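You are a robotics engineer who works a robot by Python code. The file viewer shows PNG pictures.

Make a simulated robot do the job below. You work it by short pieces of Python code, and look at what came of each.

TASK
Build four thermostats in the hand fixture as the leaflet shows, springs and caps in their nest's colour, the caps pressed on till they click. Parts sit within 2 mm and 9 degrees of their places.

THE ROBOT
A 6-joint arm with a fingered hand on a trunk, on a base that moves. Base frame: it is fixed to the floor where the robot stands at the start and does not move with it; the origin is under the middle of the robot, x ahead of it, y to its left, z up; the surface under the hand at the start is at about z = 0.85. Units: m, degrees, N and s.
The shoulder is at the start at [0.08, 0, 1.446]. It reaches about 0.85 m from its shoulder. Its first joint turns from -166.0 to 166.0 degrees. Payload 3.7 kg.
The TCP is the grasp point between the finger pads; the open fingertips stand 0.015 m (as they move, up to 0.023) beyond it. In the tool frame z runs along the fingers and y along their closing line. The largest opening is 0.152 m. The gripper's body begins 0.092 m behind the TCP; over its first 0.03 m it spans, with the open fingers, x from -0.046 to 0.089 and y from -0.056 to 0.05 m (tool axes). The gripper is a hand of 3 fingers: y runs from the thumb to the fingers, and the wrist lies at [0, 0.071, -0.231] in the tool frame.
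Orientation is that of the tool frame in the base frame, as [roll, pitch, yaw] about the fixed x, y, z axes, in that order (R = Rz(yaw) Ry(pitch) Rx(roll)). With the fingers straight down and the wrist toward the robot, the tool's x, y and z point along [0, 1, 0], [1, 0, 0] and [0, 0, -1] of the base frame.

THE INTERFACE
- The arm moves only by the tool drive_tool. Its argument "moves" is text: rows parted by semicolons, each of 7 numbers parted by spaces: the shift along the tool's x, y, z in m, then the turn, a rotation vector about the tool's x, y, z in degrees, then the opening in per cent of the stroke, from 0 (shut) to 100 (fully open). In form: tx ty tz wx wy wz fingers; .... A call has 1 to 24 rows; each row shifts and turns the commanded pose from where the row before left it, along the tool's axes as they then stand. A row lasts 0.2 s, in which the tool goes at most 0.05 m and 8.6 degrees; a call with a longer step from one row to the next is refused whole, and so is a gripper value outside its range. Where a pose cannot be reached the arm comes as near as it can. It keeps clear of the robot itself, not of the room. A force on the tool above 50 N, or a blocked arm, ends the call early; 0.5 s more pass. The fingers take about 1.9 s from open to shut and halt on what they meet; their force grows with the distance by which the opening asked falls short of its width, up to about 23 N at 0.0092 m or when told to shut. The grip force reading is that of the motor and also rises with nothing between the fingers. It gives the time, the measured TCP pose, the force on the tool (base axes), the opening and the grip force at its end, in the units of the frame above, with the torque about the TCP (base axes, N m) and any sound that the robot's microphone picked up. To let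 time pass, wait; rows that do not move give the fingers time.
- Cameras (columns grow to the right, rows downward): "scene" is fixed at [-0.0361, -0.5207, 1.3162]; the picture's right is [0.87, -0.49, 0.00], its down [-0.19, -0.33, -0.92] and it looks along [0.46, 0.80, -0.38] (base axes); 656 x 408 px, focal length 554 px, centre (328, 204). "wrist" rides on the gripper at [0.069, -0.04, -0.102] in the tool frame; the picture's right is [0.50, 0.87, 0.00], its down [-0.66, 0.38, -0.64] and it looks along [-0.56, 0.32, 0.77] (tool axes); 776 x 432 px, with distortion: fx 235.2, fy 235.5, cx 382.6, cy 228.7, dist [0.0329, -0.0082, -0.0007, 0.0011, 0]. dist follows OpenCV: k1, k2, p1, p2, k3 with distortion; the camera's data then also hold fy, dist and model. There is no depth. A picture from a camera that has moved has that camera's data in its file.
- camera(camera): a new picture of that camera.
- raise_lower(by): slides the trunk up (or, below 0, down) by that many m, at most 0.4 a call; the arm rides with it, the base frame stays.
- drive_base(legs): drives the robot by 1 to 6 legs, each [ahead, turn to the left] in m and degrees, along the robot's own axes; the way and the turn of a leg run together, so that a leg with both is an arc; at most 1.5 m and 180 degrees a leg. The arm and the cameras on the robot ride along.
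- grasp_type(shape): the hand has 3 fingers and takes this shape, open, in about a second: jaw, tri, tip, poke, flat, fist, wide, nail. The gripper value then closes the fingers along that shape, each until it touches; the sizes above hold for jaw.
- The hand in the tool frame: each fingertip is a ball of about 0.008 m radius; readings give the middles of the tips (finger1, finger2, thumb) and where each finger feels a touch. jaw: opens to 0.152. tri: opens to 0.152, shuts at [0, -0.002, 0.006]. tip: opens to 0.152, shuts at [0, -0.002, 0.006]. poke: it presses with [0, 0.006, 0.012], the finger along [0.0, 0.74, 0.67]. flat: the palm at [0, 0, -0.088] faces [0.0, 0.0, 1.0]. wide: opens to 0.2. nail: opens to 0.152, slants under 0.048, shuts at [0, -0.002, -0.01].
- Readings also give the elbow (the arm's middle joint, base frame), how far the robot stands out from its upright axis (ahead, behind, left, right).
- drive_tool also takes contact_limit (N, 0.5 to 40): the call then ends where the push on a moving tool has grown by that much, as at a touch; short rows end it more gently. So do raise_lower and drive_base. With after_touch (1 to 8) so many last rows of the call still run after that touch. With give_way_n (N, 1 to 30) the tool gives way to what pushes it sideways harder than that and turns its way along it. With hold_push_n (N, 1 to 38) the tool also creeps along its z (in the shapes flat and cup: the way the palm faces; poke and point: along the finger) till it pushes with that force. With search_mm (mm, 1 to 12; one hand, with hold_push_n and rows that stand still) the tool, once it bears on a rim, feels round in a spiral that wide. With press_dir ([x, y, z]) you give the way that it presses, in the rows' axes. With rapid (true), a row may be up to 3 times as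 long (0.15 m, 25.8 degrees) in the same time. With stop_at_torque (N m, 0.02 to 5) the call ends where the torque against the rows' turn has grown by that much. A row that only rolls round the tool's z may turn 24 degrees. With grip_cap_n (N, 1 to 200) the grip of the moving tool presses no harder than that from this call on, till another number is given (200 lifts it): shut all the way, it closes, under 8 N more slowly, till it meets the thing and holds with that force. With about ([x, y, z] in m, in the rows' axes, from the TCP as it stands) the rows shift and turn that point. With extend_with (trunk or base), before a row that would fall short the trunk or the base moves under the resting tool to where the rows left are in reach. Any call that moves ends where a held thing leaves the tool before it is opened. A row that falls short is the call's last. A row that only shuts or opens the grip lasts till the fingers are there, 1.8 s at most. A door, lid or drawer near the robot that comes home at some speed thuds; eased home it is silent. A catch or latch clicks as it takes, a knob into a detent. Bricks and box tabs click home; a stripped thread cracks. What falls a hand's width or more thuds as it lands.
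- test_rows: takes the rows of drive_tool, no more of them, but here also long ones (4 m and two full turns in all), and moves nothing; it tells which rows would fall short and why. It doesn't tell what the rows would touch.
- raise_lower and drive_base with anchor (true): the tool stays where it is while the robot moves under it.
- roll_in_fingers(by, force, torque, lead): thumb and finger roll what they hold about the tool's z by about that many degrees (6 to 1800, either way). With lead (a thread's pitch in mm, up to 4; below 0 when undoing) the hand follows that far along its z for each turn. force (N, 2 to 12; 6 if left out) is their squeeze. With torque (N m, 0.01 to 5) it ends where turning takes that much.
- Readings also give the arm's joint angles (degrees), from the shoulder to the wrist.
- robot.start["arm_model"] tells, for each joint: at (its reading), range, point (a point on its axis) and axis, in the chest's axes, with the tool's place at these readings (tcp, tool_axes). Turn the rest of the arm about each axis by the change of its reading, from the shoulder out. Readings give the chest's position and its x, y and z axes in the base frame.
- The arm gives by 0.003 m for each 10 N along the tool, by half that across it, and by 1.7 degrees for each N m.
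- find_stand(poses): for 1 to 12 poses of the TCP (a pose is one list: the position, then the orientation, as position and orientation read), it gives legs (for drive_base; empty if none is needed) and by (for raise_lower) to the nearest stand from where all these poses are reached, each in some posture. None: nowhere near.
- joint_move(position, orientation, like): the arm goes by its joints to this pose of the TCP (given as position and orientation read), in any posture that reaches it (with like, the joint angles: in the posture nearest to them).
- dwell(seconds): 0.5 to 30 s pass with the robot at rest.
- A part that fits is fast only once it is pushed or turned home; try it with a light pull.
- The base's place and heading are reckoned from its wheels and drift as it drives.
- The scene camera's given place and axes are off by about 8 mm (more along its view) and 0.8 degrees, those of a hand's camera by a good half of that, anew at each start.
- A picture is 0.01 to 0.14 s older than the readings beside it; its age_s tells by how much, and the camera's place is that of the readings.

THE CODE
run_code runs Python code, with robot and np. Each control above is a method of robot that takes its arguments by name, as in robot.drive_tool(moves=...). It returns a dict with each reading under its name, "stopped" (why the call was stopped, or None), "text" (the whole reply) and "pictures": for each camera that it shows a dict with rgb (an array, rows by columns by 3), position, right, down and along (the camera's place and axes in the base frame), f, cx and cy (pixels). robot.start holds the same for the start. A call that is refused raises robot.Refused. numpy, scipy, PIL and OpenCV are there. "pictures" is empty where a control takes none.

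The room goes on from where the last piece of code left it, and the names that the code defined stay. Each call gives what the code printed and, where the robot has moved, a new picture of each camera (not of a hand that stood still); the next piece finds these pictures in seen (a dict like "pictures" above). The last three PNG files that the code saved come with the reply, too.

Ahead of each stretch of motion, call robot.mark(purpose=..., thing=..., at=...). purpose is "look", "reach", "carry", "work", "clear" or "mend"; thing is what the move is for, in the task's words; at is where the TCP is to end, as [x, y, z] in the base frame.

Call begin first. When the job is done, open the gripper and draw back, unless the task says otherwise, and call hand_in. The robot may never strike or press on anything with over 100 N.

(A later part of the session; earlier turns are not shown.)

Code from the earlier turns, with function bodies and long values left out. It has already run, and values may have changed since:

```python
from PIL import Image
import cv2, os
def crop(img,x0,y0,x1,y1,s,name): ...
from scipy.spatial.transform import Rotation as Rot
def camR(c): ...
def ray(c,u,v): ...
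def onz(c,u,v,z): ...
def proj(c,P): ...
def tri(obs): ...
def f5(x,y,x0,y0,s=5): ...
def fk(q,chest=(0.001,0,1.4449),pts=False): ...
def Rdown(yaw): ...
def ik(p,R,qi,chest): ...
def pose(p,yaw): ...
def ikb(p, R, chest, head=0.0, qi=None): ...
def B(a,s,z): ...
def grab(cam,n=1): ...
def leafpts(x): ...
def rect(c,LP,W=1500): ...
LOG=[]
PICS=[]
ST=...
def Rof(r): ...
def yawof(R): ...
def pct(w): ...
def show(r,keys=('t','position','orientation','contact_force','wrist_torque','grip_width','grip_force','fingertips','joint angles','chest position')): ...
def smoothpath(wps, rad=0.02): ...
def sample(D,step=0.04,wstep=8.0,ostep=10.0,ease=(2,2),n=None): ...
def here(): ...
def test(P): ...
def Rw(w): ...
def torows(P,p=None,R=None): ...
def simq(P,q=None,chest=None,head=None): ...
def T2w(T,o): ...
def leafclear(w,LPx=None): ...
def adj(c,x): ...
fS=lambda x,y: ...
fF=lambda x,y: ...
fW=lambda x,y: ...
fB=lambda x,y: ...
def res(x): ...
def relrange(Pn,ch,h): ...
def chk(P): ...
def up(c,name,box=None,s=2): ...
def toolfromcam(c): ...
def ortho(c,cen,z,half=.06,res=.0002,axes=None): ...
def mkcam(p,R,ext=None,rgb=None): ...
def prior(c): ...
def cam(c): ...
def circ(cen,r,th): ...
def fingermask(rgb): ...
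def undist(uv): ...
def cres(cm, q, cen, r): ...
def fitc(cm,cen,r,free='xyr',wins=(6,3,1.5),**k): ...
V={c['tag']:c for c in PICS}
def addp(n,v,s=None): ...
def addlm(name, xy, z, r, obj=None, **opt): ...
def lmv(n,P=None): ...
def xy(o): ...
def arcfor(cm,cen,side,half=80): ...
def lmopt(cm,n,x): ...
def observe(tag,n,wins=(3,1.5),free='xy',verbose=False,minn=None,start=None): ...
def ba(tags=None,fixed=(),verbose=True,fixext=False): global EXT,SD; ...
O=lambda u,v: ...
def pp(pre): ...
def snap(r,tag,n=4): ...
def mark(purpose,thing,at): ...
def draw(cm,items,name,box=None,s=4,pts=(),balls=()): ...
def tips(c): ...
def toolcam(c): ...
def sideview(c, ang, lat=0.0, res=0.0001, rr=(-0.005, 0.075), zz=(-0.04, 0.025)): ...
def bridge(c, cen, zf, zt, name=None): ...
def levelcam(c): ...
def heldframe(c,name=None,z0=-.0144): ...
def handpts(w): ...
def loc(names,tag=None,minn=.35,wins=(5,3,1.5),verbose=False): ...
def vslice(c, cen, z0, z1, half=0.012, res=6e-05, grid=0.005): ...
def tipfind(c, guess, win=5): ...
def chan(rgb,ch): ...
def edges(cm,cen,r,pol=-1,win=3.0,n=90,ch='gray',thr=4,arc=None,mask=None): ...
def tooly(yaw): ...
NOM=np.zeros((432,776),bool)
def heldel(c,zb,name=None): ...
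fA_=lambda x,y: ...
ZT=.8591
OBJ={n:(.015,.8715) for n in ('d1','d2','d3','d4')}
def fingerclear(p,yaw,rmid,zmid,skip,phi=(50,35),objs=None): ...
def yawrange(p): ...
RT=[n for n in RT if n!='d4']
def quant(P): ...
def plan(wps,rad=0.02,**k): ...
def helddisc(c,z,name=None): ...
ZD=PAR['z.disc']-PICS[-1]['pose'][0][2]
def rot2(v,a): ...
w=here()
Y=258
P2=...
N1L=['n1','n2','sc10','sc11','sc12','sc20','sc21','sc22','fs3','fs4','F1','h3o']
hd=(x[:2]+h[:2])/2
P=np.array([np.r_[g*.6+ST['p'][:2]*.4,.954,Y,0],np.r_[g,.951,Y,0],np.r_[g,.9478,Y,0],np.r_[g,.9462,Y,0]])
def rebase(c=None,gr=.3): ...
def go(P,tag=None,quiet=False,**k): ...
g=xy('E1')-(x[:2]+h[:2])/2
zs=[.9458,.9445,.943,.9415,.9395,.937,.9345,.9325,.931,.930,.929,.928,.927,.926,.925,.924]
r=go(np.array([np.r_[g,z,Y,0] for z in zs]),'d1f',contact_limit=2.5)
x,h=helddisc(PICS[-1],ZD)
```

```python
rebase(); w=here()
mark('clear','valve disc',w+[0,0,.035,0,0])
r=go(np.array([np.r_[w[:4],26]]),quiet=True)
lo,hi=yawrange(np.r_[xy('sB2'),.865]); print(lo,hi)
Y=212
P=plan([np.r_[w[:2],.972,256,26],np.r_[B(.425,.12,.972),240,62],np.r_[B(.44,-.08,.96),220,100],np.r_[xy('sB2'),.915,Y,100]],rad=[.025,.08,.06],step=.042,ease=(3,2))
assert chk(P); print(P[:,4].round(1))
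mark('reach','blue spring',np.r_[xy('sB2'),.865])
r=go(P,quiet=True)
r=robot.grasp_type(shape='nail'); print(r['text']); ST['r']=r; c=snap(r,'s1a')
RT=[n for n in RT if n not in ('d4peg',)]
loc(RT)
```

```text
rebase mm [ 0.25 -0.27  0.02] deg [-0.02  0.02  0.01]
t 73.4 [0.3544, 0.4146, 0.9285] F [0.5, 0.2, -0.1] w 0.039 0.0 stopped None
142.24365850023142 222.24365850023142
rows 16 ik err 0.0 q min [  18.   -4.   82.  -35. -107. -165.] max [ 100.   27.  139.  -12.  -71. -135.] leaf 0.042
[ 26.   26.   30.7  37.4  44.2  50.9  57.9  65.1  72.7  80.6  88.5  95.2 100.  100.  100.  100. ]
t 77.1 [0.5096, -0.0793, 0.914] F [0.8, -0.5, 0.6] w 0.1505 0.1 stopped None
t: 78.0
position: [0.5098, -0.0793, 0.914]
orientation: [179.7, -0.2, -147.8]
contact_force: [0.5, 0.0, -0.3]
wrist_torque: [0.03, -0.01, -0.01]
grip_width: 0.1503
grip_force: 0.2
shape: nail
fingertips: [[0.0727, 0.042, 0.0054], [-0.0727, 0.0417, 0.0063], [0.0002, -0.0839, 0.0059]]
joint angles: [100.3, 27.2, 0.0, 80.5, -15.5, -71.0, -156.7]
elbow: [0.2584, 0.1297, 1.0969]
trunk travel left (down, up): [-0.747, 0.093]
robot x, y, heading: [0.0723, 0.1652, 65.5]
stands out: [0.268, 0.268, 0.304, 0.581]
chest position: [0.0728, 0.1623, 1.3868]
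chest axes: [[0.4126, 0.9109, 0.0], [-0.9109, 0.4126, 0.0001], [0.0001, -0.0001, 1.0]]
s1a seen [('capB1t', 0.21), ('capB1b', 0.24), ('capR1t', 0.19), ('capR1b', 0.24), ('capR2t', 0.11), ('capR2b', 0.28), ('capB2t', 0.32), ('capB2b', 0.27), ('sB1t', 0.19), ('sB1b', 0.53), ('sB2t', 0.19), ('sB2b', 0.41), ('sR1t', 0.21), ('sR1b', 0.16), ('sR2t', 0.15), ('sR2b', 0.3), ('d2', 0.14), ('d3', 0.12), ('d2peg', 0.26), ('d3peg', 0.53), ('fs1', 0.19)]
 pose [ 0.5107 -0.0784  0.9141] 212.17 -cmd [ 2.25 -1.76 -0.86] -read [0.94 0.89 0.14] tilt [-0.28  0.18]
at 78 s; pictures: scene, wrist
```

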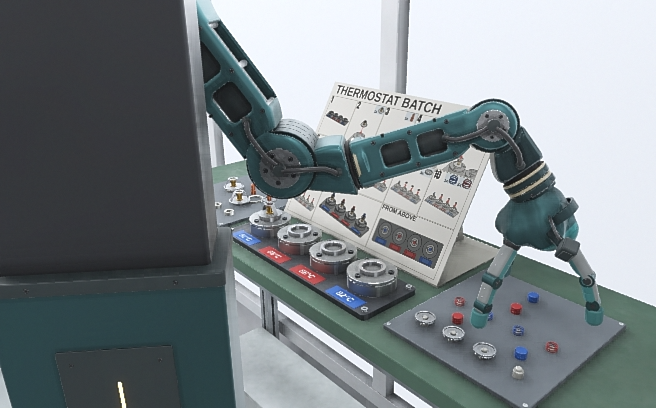

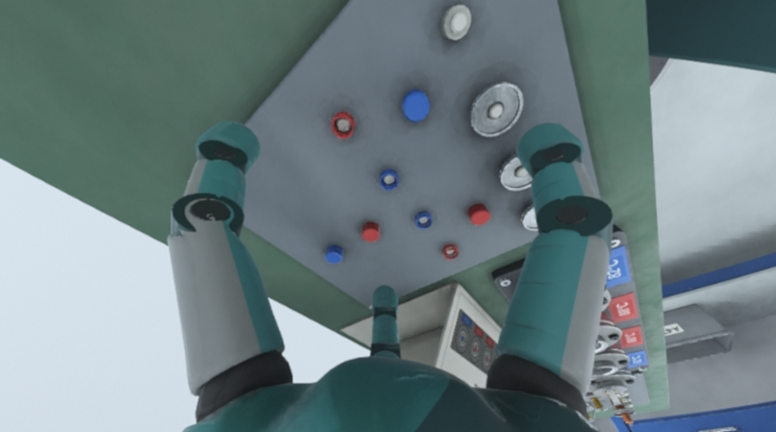

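```python
rebase(); g=xy('sB2')-.0008*tooly(Y)
P=plan([np.r_[g,.895,Y,16],np.r_[g,.882,Y,16]],rad=.0005,step=.006,ostep=10.5,ease=(0,1))
assert chk(P); print(P[:,[2,4]].T)
r=go(P,'s1b'); loc(RT); print('off',(xy('sB2')-PICS[-1]['pose'][0][:2])*1e3)
c=PICS[-1]; draw(cam(c),[lmv('sB2t')],'a.png',(290,150,480,290),7,balls=tips(c))
sc3,_=grab('scene',6); up(sc3,'b.png',(470,265,570,350),12)
```

```text
rebase mm [ 2.25 -1.76 -0.86] deg [0.18 0.28 0.17]
rows 11 ik err 0.0 q min [ 100.   26.   76.  -16.  -70. -156.] max [ 100.   27.   80.  -16.  -65. -155.] leaf 0.081
[[ 0.9118  0.9095  0.9072  0.9049  0.9026  0.9003  0.898   0.8957  0.8907  0.8849  0.882 ]
 [89.8833 79.7666 69.6499 59.5332 49.4165 39.2997 29.183  19.0663 16.     16.     16.    ]]
t: 80.6
position: [0.5072, -0.0762, 0.8818]
orientation: [179.7, -0.1, -147.8]
contact_force: [0.2, 0.3, -0.6]
wrist_torque: [0.03, -0.02, 0.0]
grip_width: 0.0262
grip_force: 4.8
fingertips: [[0.0159, 0.009, -0.0108], [-0.0165, 0.0107, -0.0108], [0.0004, -0.0218, -0.0113]]
joint angles: [100.2, 25.8, 0.0, 75.7, -16.2, -65.1, -154.8]
s1b seen [('capB1t', 0.26), ('capB1b', 0.13), ('capR1t', 0.16), ('capR1b', 0.33), ('capR2t', 0.23), ('capB2t', 0.35), ('capB2b', 0.23), ('sB1t', 0.16), ('sB2t', 0.19), ('sB2b', 0.38), ('sR1t', 0.14), ('sR1b', 0.22), ('sR2t', 0.21), ('sR2b', 0.23), ('d1', 0.12), ('d2', 0.19), ('d3', 0.16), ('d2peg', 0.32), ('d3peg', 0.41), ('tscr', 0.15), ('tscr2', 0.25), ('tscr3', 0.3), ('fs1', 0.21)]
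 pose [ 0.5076 -0.0759  0.8811] 212.15 -cmd [-1.08  1.33 -0.86] -read [ 0.44  0.25 -0.66] tilt [-0.37  0.22]
off [ 0.5814 -0.6966]
at 81 s; pictures: scene, wrist, a.png, b.png
```

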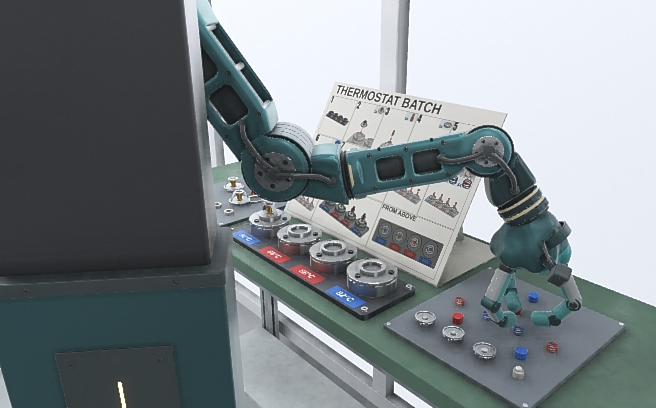

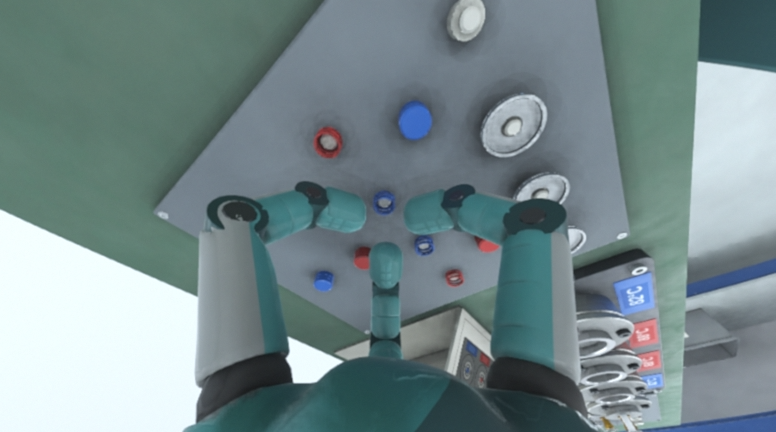

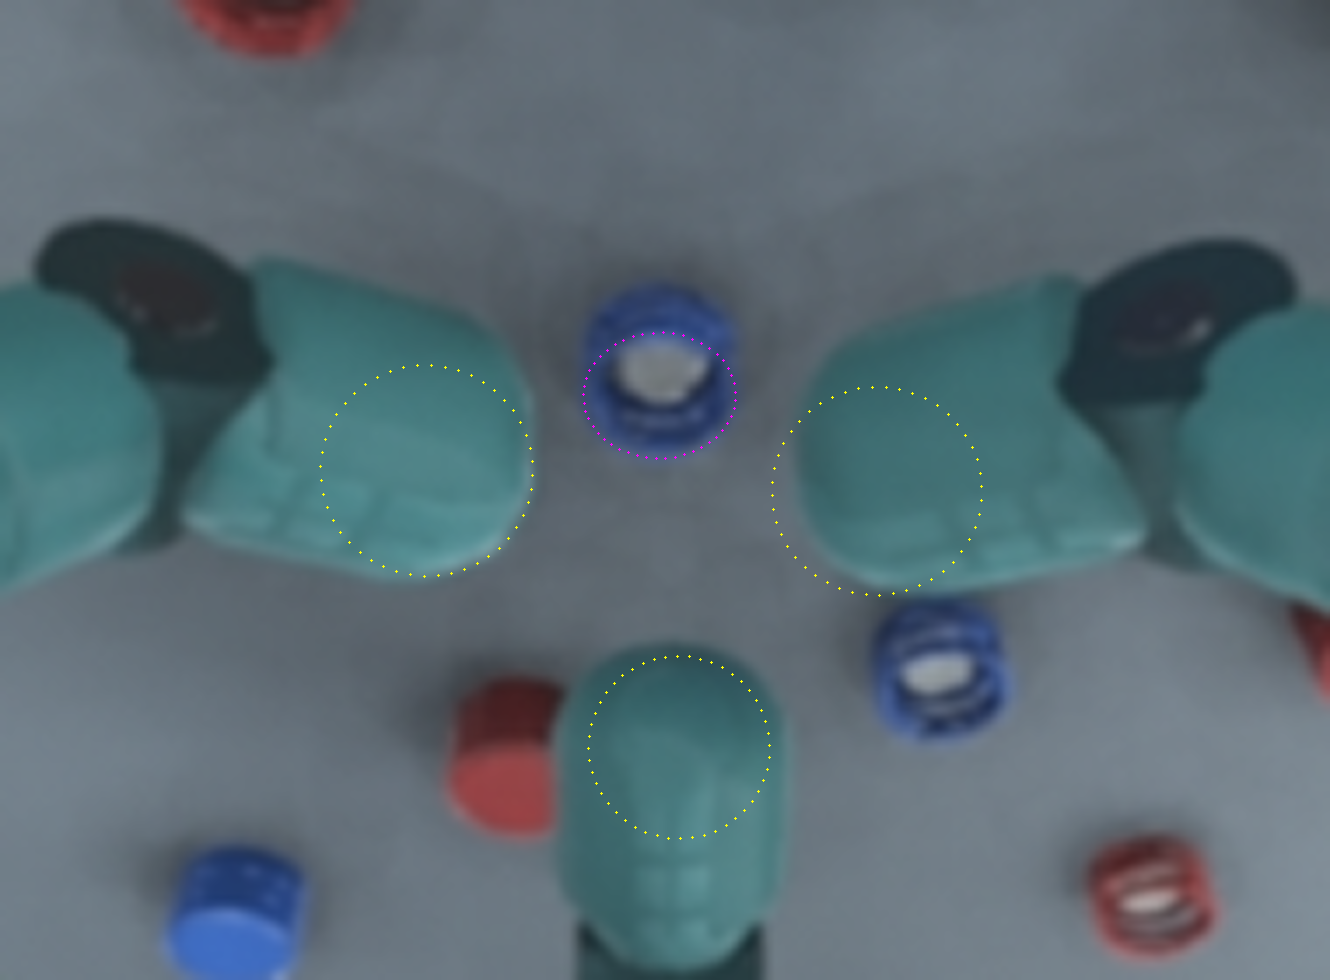

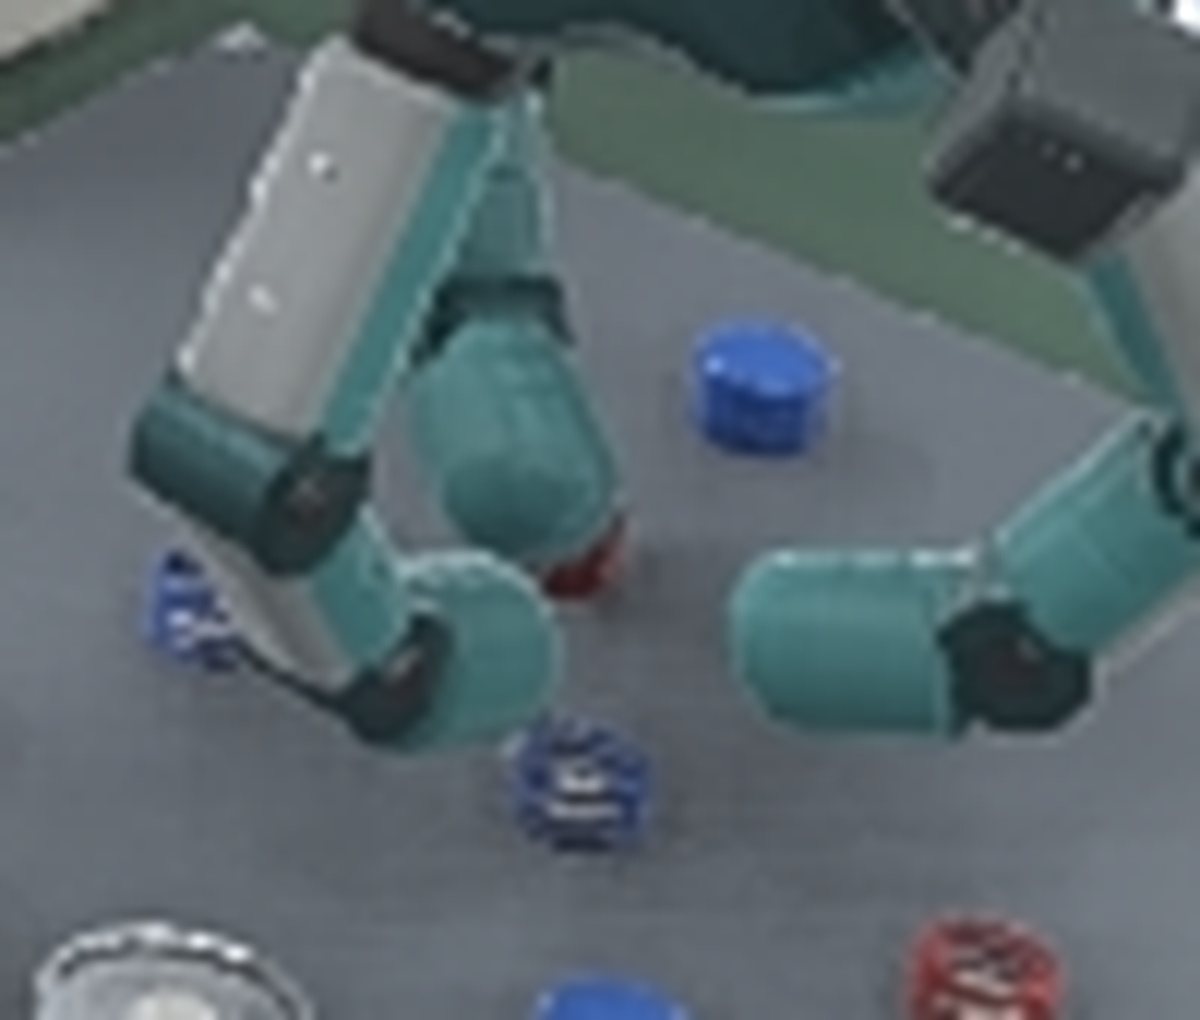

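```python
OBJ.pop('d4'); OBJ['d4peg']=(.007,.8705)
def nailclear(p,yaw,skip,rmid=.020,objs=None):
    objs=objs or OBJ; m=(9,None); th=np.linspace(0,2*np.pi,40)
    for ta in (30,150,270):
        a=np.radians(yaw-ta); u=np.array([np.cos(a),np.sin(a),0]); o=np.r_[p[:2],ZT]
        K=[o+u*rmid+[0,0,.0102],o+u*(rmid+.022)+[0,0,.0145],o+u*(rmid+.040)+[0,0,.036]]
        for n,(rr,zt) in objs.items():
            if n==skip: continue
            Q=circ(np.r_[xy(n),zt],rr,th)
            for A,Bq,rad in ((K[0],K[1],.010),(K[1],K[2],.009)):
                d=Bq-A; t=np.clip((Q-A)@d/(d@d),0,1); m=min(m,(float(np.linalg.norm(Q-A-t[:,None]*d,axis=1).min()-rad),n))
    return m
print([(y,round(nailclear(xy('sB2'),y,'sB2')[0]*1e3,1)) for y in range(200,224,2)])
rebase(); Y=215; g=xy('sB2')-.0003*tooly(Y)
P=plan([np.r_[g,.874,Y,16],np.r_[g,.8645,Y,16]],rad=.002,step=.006,ease=(1,1)); assert chk(P)
r=go(P,quiet=True); print(r['fingertips'])
r=go(np.array([np.r_[g,z,Y,16] for z in np.arange(.8635,.852,-.001)]),'s1c',contact_limit=2)
loc(RT); print('off',(xy('sB2')-PICS[-1]['pose'][0][:2])*1e3)
c=PICS[-1]; draw(cam(c),[lmv('sB2t')],'a.png',(310,170,460,290),9,balls=tips(c))
```

```text
[(200, -2.8), (202, -2.3), (204, -1.8), (206, -1.0), (208, -0.2), (210, 0.8), (212, 1.8), (214, 2.9), (216, 4.1), (218, 5.4), (220, 6.7), (222, 8.0)]
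rebase mm [-1.08  1.33 -0.86] deg [0.22 0.37 0.15]
rows 4 ik err 0.0 q min [ 100.   25.   73.  -16.  -64. -158.] max [ 101.   25.   75.  -14.  -61. -156.] leaf 0.104
t 81.9 [0.5081, -0.0782, 0.8642] F [0.5, -0.8, 0.7] w 0.0237 0.0 stopped None
[[0.0179, 0.0101, -0.0099], [-0.0182, 0.0096, -0.0096], [-0.0002, -0.0199, -0.01]]
t: 84.4
position: [0.5092, -0.0782, 0.856]
orientation: [-179.9, 0.1, -145.0]
contact_force: [0.5, -0.8, 1.0]
wrist_torque: [0.02, -0.02, 0.04]
grip_width: 0.0237
grip_force: 0.0
fingertips: [[0.0179, 0.0101, -0.0099], [-0.0182, 0.0096, -0.0096], [-0.0002, -0.0199, -0.01]]
joint angles: [100.7, 25.5, 0.0, 70.7, -14.8, -58.6, -156.7]
stopped in row 10: the force on the tool changed by as much as was asked; the commanded pose now lies on the row's line, as far along as the tool got
s1c seen [('capB1t', 0.2), ('capB1b', 0.26), ('capR1t', 0.13), ('capR2b', 0.32), ('capB2t', 0.31), ('capB2b', 0.26), ('sB1t', 0.16), ('sB1b', 0.38), ('sB2t', 0.17), ('sB2b', 0.37), ('sR1t', 0.18), ('sR1b', 0.26), ('sR2t', 0.23), ('sR2b', 0.2), ('d1', 0.09), ('d2', 0.14), ('d3', 0.23), ('d1peg', 0.12), ('d3peg', 0.26), ('tscr', 0.19), ('tscr2', 0.24), ('tscr3', 0.29), ('fs1', 0.24)]
 pose [ 0.5093 -0.0778  0.8563] 215.0 -cmd [0.13 0.39 0.33] -read [0.13 0.39 0.33] tilt [ 0.15 -0.03]
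off [-1.1822  1.18  ]
at 84 s; pictures: scene, wrist, a.png
```

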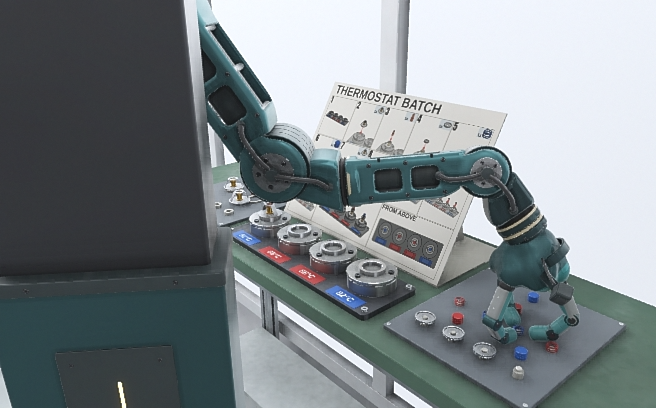

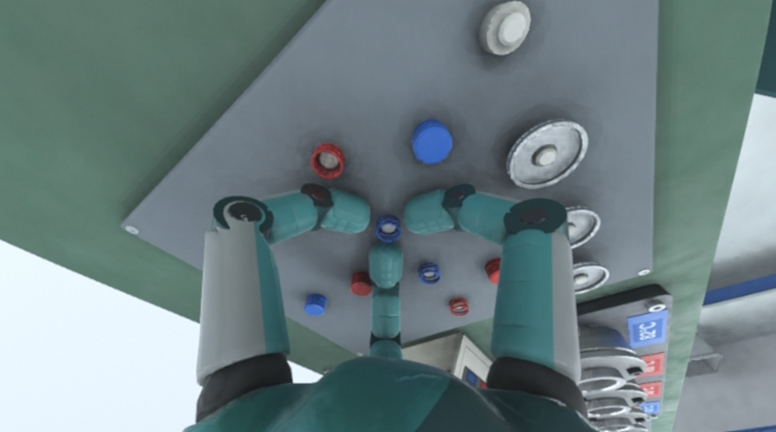

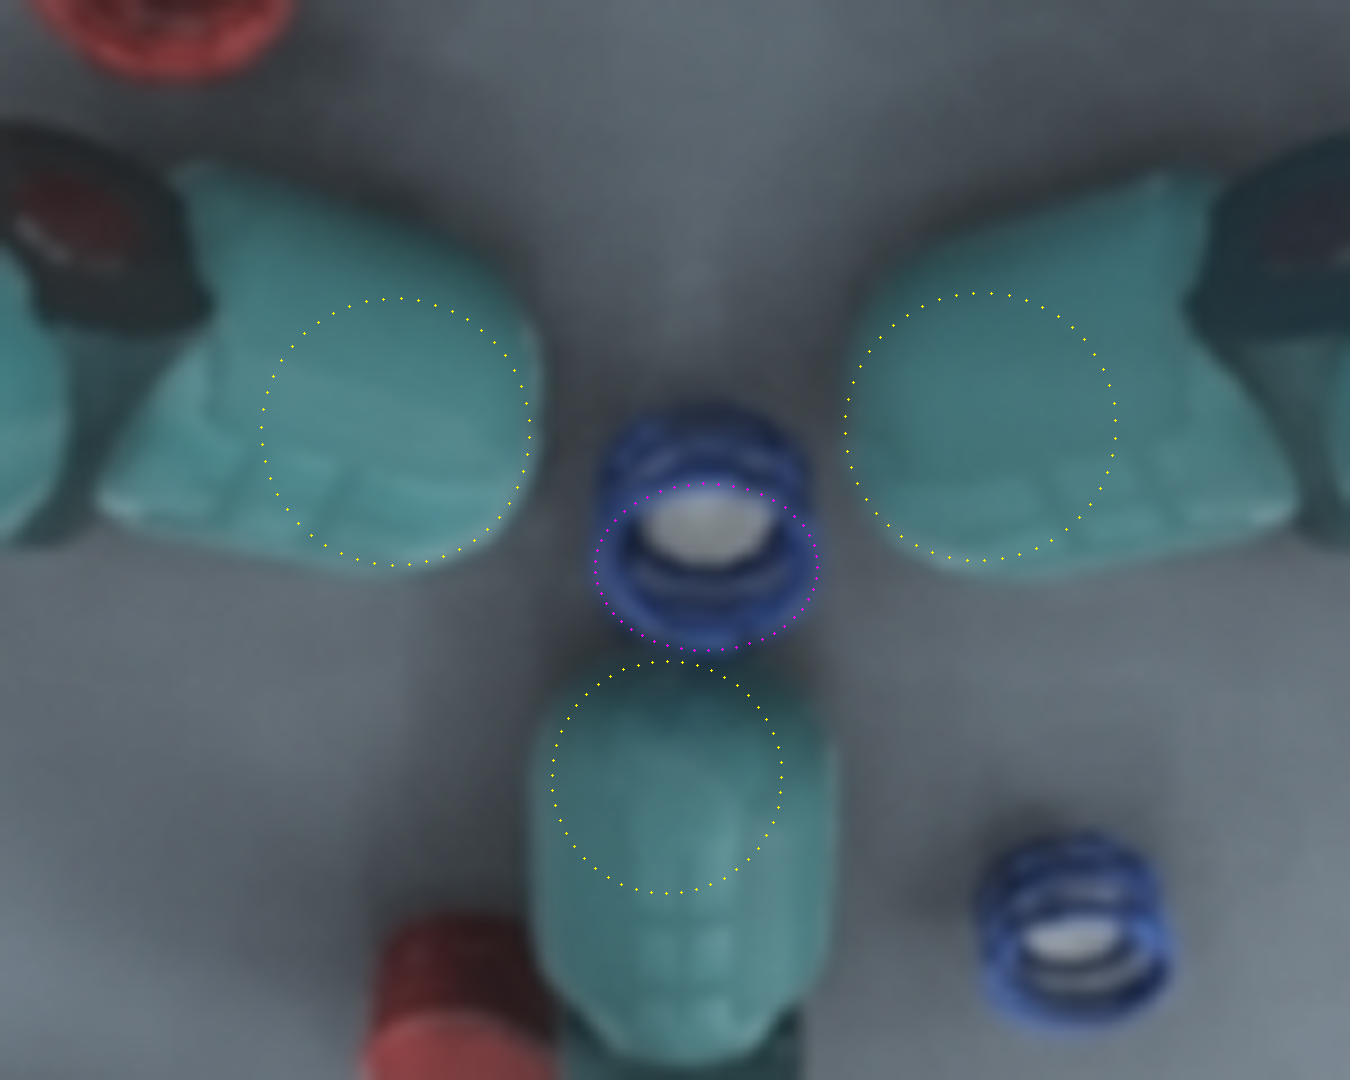

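```python
rebase(); g=xy('sB2')-.0005*tooly(Y); z=ST['p'][2]+.0004
r=go(np.array([np.r_[g,z,Y,16],np.r_[g,z,Y,0]]),'s1d',grip_cap_n=5)
RT=[n for n in RT if not n.startswith('sB2')]; loc(RT); print('off',(xy('sB2')-PICS[-1]['pose'][0][:2])*1e3)
c=PICS[-1]; draw(cam(c),[lmv('sB2t')],'a.png',(330,180,440,280),11,balls=tips(c))
```

```text
rebase mm [0.13 0.39 0.33] deg [-0.03 -0.15 -0.  ]
t: 85.3
position: [0.5074, -0.0767, 0.8566]
orientation: [-179.9, 0.1, -145.0]
contact_force: [-0.1, -0.1, 2.6]
wrist_torque: [0.0, -0.01, 0.02]
grip_width: 0.0115
grip_force: 0.9
fingertips: [[0.0133, 0.0073, -0.0105], [-0.0133, 0.0069, -0.0104], [0.0004, -0.0131, -0.0099]]
touch: [[0.0092, 0.005, -0.0073], [-0.0086, 0.004, -0.0084], [0.0001, -0.0074, -0.0081]]
joint angles: [100.6, 25.1, 0.0, 71.4, -14.8, -58.9, -156.6]
s1d seen [('capB1t', 0.23), ('capB1b', 0.19), ('capR1t', 0.17), ('capB2t', 0.34), ('capB2b', 0.2), ('sB1t', 0.18), ('sB1b', 0.33), ('sR1t', 0.31), ('sR1b', 0.18), ('sR2t', 0.26), ('sR2b', 0.26), ('d1', 0.16), ('d2', 0.14), ('d3', 0.21), ('d1peg', 0.14), ('d2peg', 0.24), ('d3peg', 0.39), ('tscr', 0.19), ('tscr2', 0.27), ('tscr3', 0.29), ('fs1', 0.23)]
 pose [ 0.5082 -0.076   0.8564] 215.0 -cmd [-0.24  1.   -0.31] -read [ 0.79  0.67 -0.18] tilt [ 0.15 -0.06]
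off [-0.0994 -0.6349]
at 85 s; pictures: scene, wrist, a.png
```

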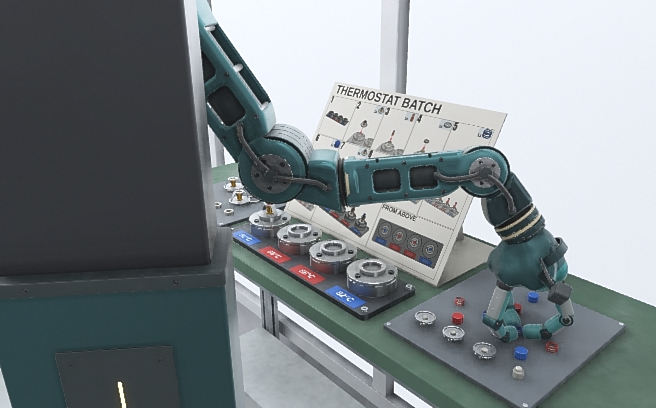

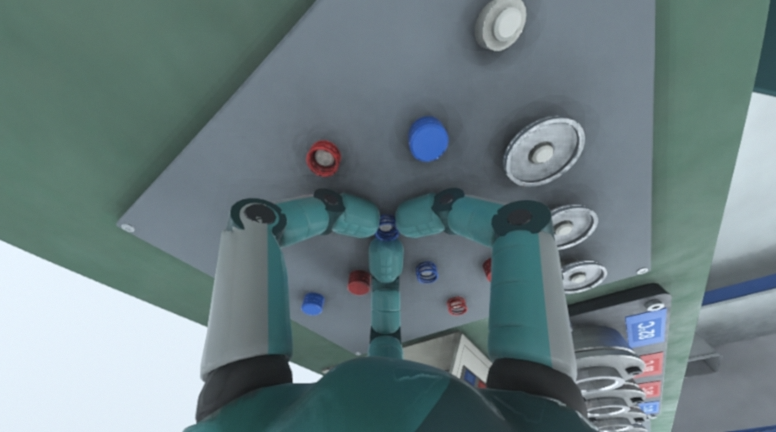

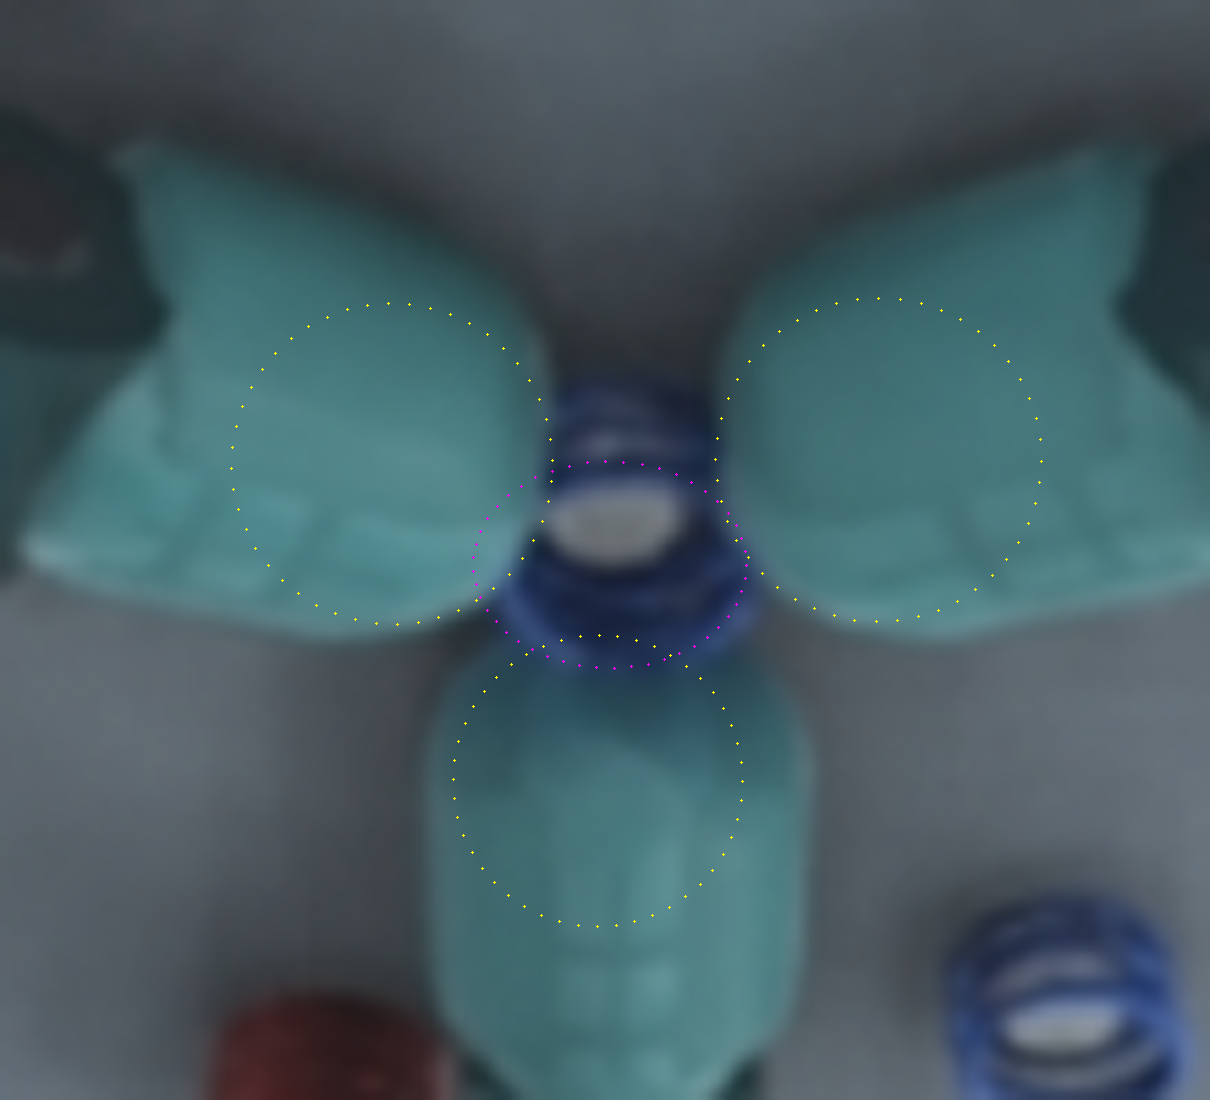

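```python
rebase(); w=here()
mark('carry','blue spring',np.r_[xy('E1'),.9195])
P=np.array([w+[0,0,d,0,0] for d in (.002,.006,.012,.018,.021)])
r=go(P,'s1e')
def heldcyl(c,zb,h,rr,ch,name=None,thr=5):
    cm=levelcam(c)
    x,E,e=fitc(cm,np.array([0,0,zb+h]),rr,free='xy',wins=(3,2,1.2),ch=ch,thr=thr,n=30,arc=arcfor(cm,[0,0],'far',75),mask=NOM)
    b,E2,e2=fitc(cm,np.array([0,0,zb]),rr,free='xy',wins=(3,2,1.2),ch=ch,thr=thr*.6,n=16,arc=arcfor(cm,[0,0],'near',32),mask=NOM)
    print(c['tag'],'top',None if x is None else (x*1e3).round(2),len(E),round(e,2),'foot',None if b is None else (b*1e3).round(2),len(E2),round(e2,2))
    if name: draw(cm,[a for a in (x,b) if a is not None],name,(345,190,425,265),14,pts=[E,E2])
    return x,b
ZS=ZT-V['s1d']['pose'][0][2]
heldcyl(V['s1d'],ZS,.0081,.0071,'blue'); heldcyl(PICS[-1],ZS,.0081,.0071,'blue','a.png')
```

```text
rebase mm [-0.24  1.   -0.31] deg [-0.06 -0.15 -0.  ]
t: 86.8
position: [0.507, -0.077, 0.8768]
orientation: [-179.9, 0.1, -145.0]
contact_force: [0.0, 0.8, 0.6]
wrist_torque: [-0.03, 0.04, -0.01]
grip_width: 0.0094
grip_force: 4.9
fingertips: [[0.01, 0.0059, -0.0107], [-0.0112, 0.0063, -0.0109], [0.0004, -0.0131, -0.0099]]
touch: [[0.0049, 0.0024, -0.0067], [-0.0059, 0.0028, -0.0062], [0.0013, -0.0074, -0.004]]
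joint angles: [100.8, 25.1, 0.0, 76.0, -14.1, -63.4, -158.1]
s1d top [-0.69  0.14 10.78  7.1 ] 26 0.21 foot [-1.23  0.31  2.68  7.1 ] 15 0.26
s1e top None 0 9 foot None 4 9
at 87 s; pictures: scene, wrist, a.png
```

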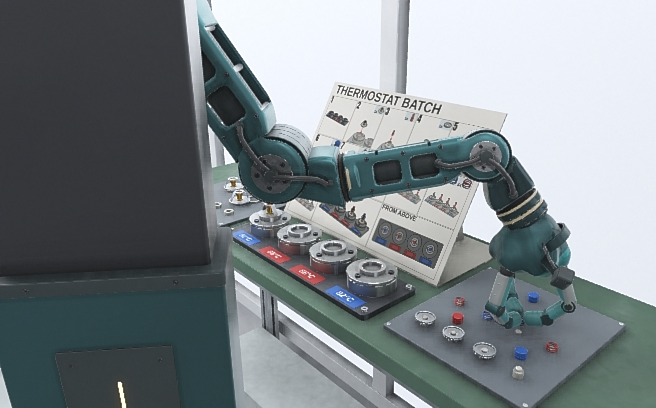

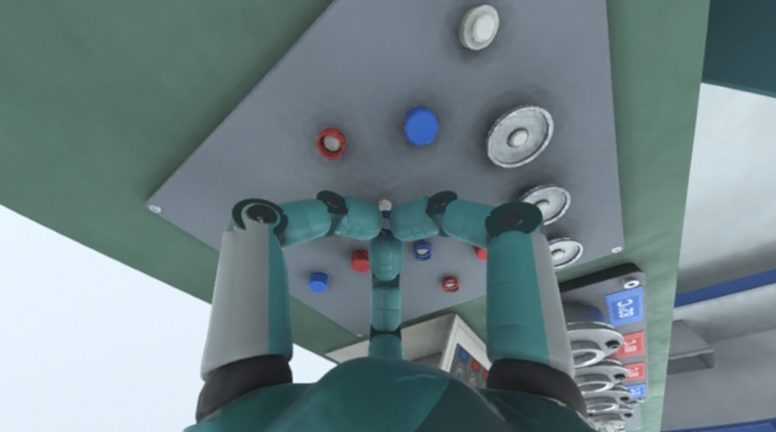

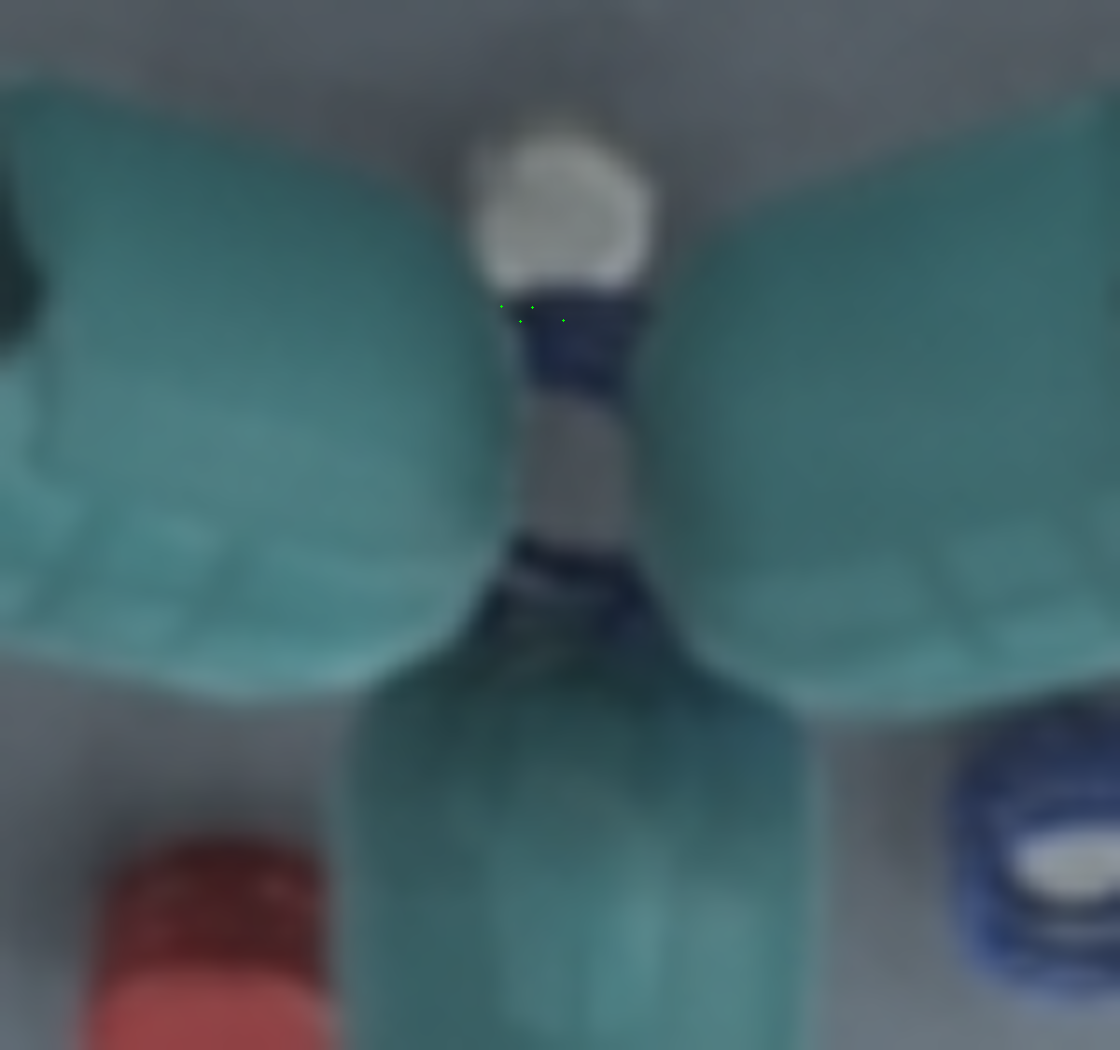

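```python
def enh(rgb,box,s,gain=2.2):
    im=rgb[box[1]:box[3],box[0]:box[2]].astype(float); im=255*(np.clip(im/255*gain,0,1))**.9
    return cv2.resize(im.astype(np.uint8),None,fx=s,fy=s,interpolation=cv2.INTER_CUBIC)
c2,_=grab('wrist',10); sc3,_=grab('scene',10)
Image.fromarray(np.hstack([enh(V['s1d']['rgb'],(360,200,412,250),15),enh(c2['rgb'],(360,200,412,250),15)])).save('a.png')
Image.fromarray(enh(sc3['rgb'],(490,298,550,338),22,1.5)).save('b.png')
print(np.abs(c2['rgb'].astype(float)-PICS[-1]['rgb'])[205:240,378:395].mean())
```

```text
0.9305322128851541
at 87 s; pictures: a.png, b.png
```

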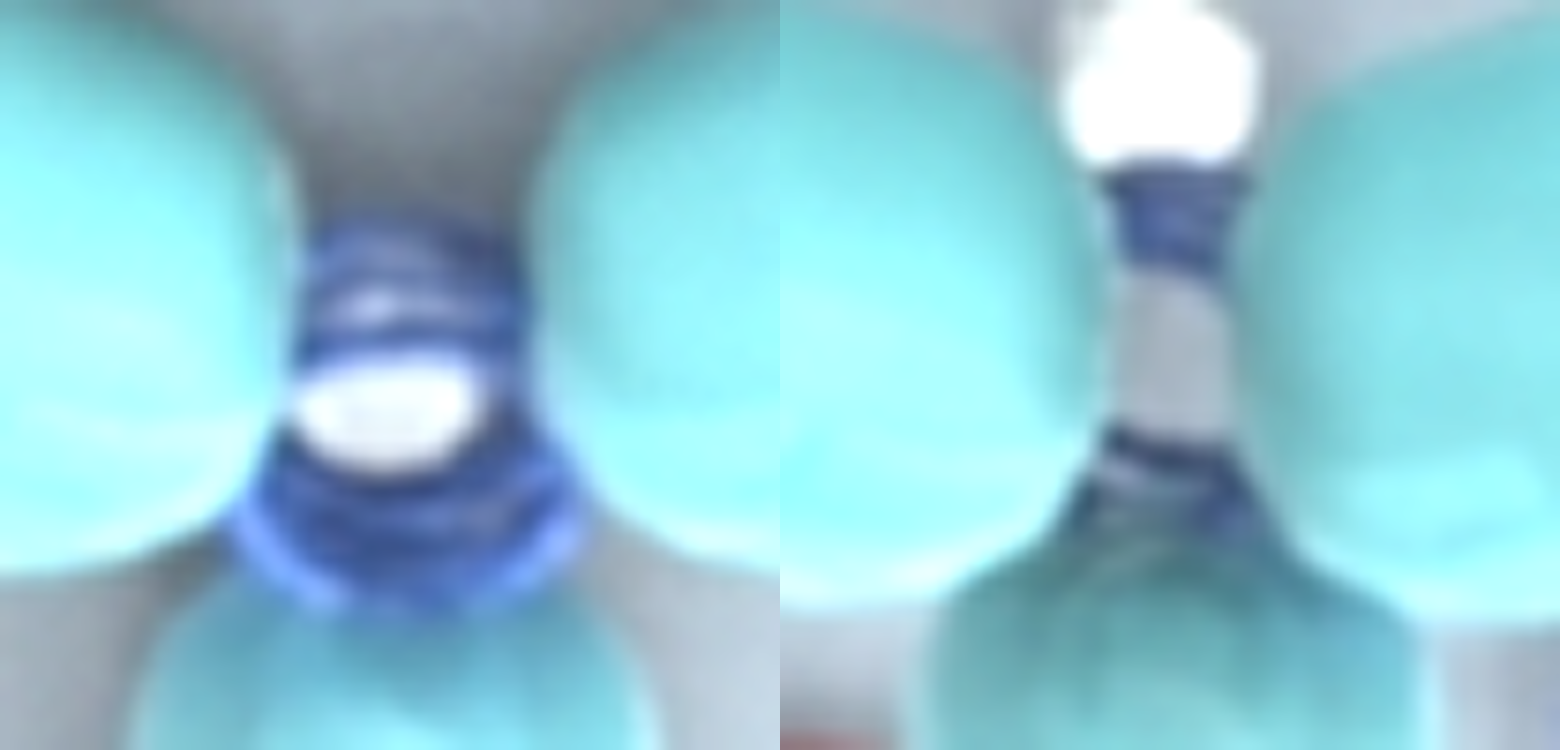

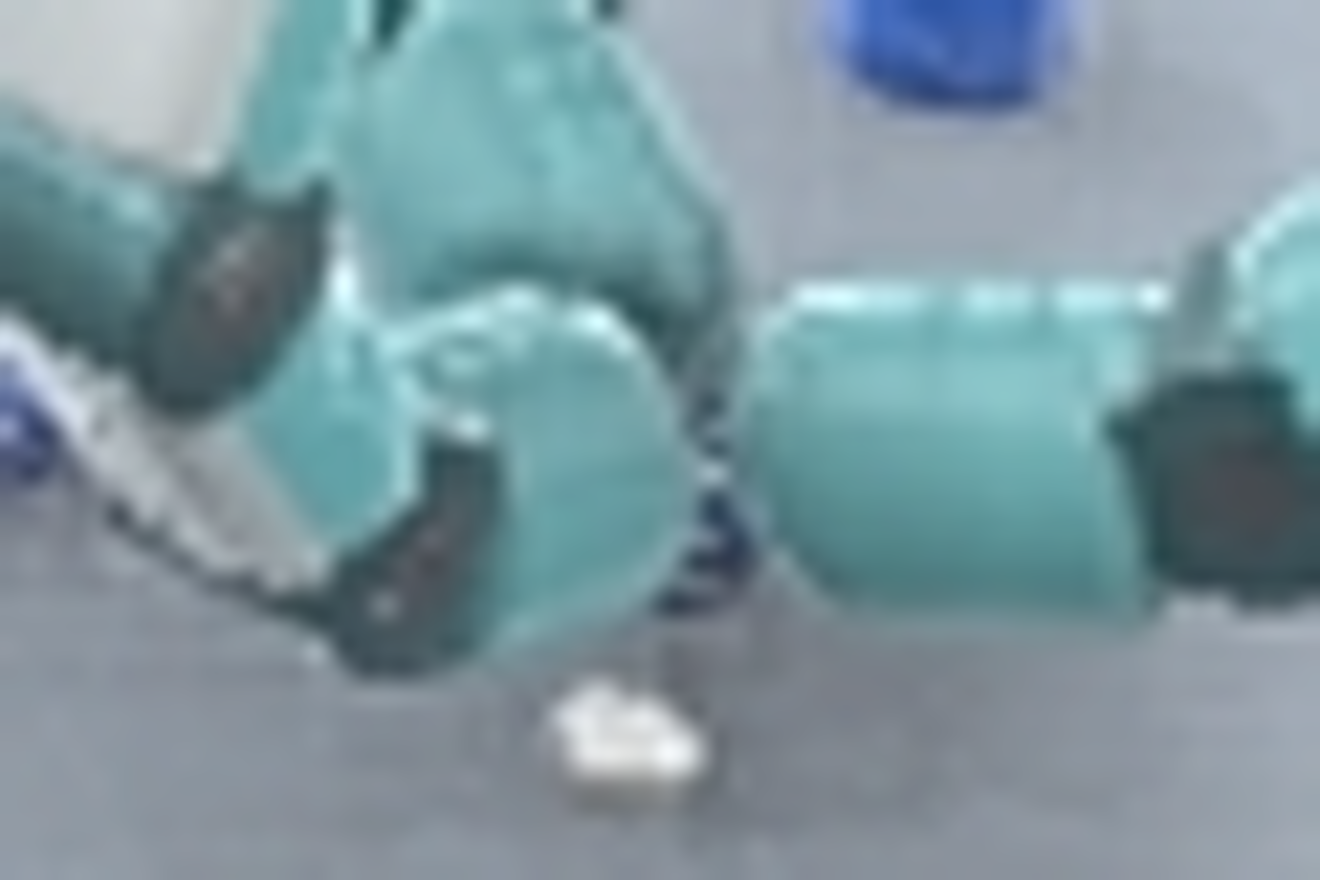

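```python
r=robot.dwell(seconds=1.5); ST['r']=r; print(r['grip_width'],r['grip_force'],r['fingertips'],r['touch'])
c3,_=grab('wrist',10)
Image.fromarray(np.hstack([enh(c2['rgb'],(360,200,412,250),15),enh(c3['rgb'],(360,200,412,250),15)])).save('a.png')
for c_ in (c2,c3): print(np.round(chan(c_['rgb'],'gray')[206:240,386:388].mean(1)).astype(int))
```

```text
0.0095 4.6 [[0.01, 0.0059, -0.0107], [-0.0112, 0.0063, -0.0109], [-0.0001, -0.0118, -0.009]] [[0.005, 0.0023, -0.0062], [-0.0058, 0.0022, -0.0055], [0.002, -0.0078, -0.0041]]
[128 128 131 128  93  56  50  49  52  51  45  46  62  77  82  81  80  80  80  81  81  82  76  54  36  40  50  45  42  43  46  44  46  52]
[124 125 129 121  87  53  48  49  52  50  47  50  58  73  82  84  82  81  81  82  82  81  74  50  35  42  51  48  45  44  45  43  45  50]
at 88 s; pictures: scene, wrist, a.png
```

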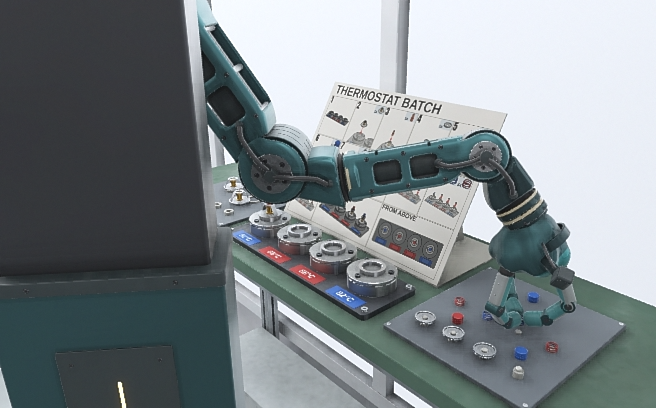

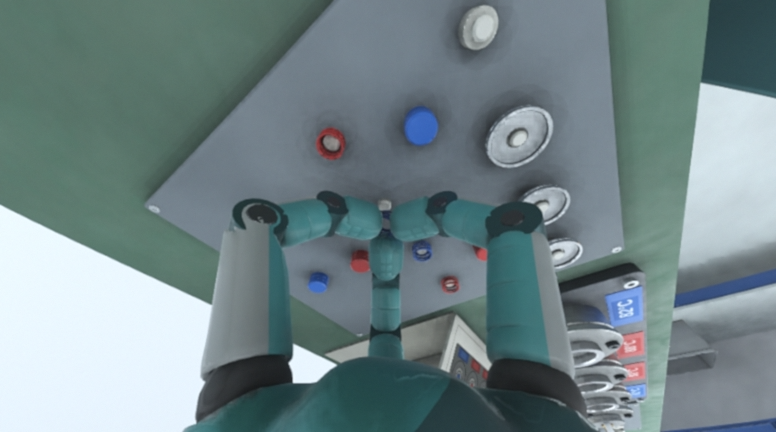

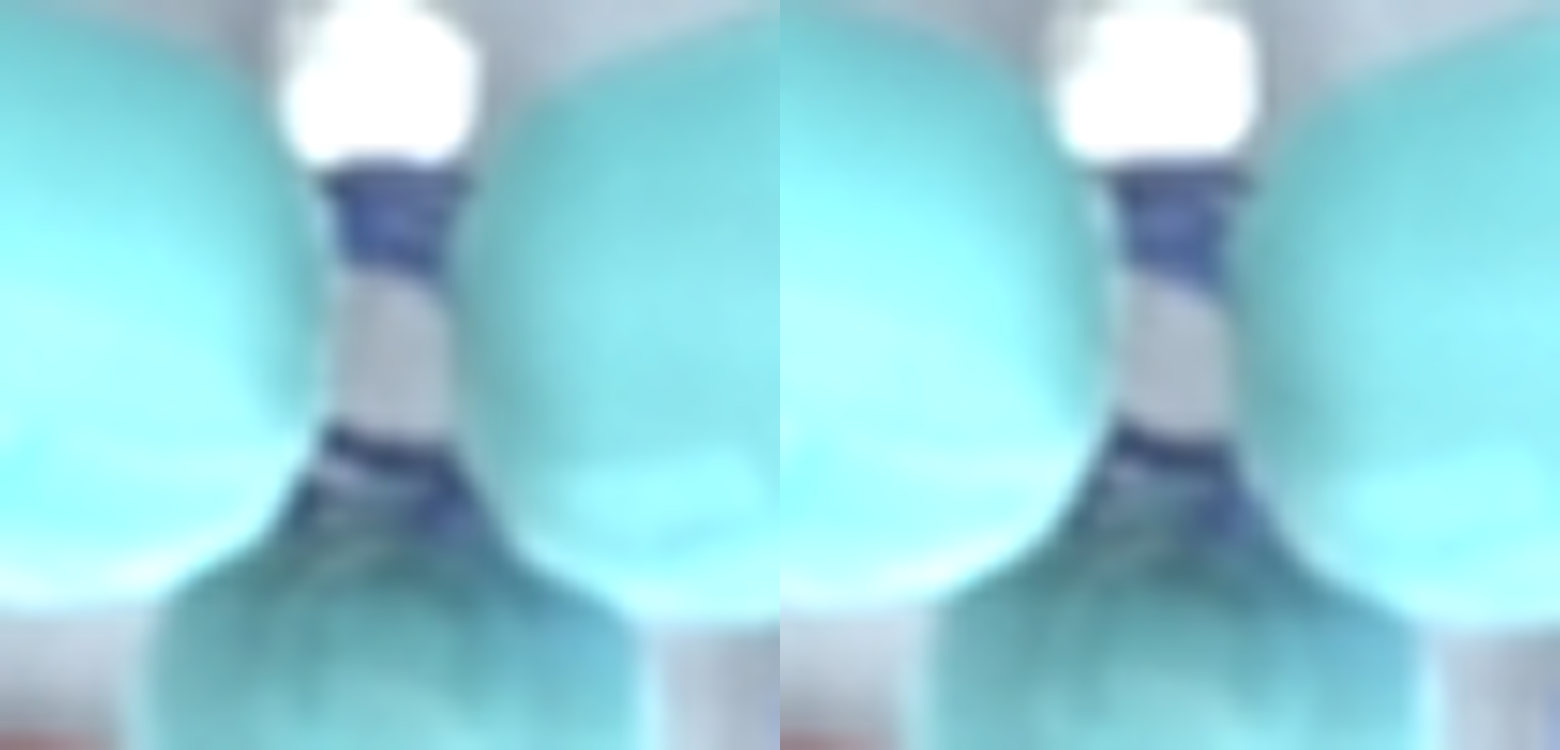

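```python
w=here(); Y=258; g=xy('E1')-.0003*tooly(Y)
P=plan([np.r_[w[:2],.93,216,0],np.r_[B(.43,-.03,.96),226,0],np.r_[B(.425,.2,.965),245,0],np.r_[g,.965,Y,0],np.r_[g,.9465,Y,0]],rad=[.035,.06,.06,.018],step=.042,ease=(2,3))
assert chk(P)
r=go(P,'s1f'); loc(N1L)
c=PICS[-1]; print('tcp - pin',(c['pose'][0][:2]-xy('E1'))*1e3)
cm=cam(c); cm['rgb']=np.clip(c['rgb']*1.3,0,255).astype(np.uint8); draw(cm,[lmv('E1p'),np.r_[xy('E1'),.9245,.0147]],'a.png',(345,170,425,250),13)
```

```text
rows 17 ik err 0.0 q min [  18.   -5.   78.  -35. -105. -166.] max [ 101.   26.  137.  -11.  -66. -136.] leaf 0.083
t: 92.2
position: [0.3553, 0.4176, 0.9477]
orientation: [179.8, 0.2, -101.8]
contact_force: [0.5, 0.5, 0.6]
wrist_torque: [0.02, -0.02, -0.02]
grip_width: 0.0087
grip_force: 3.7
fingertips: [[0.0105, 0.0062, -0.0102], [-0.0112, 0.0063, -0.0109], [-0.0001, -0.0118, -0.009]]
touch: [[0.0053, 0.003, -0.0066], [-0.0068, 0.0026, -0.0059], [0.0014, -0.0086, -0.0027]]
joint angles: [18.1, 0.3, 0.0, 127.4, -34.3, -102.0, -135.9]
s1f seen [('n1', 0.31), ('n2', 0.28), ('sc11', 0.24), ('sc12', 0.19), ('sc20', 0.18), ('sc21', 0.27), ('F1', 0.25)]
 pose [0.3542 0.4167 0.9469] 258.05 -cmd [-1.24 -0.1   0.45] -read [-1.07 -0.86 -0.75] tilt [-0.14  0.07]
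tcp - pin [-1.005  -0.1669]
at 92 s; pictures: scene, wrist, a.png
```

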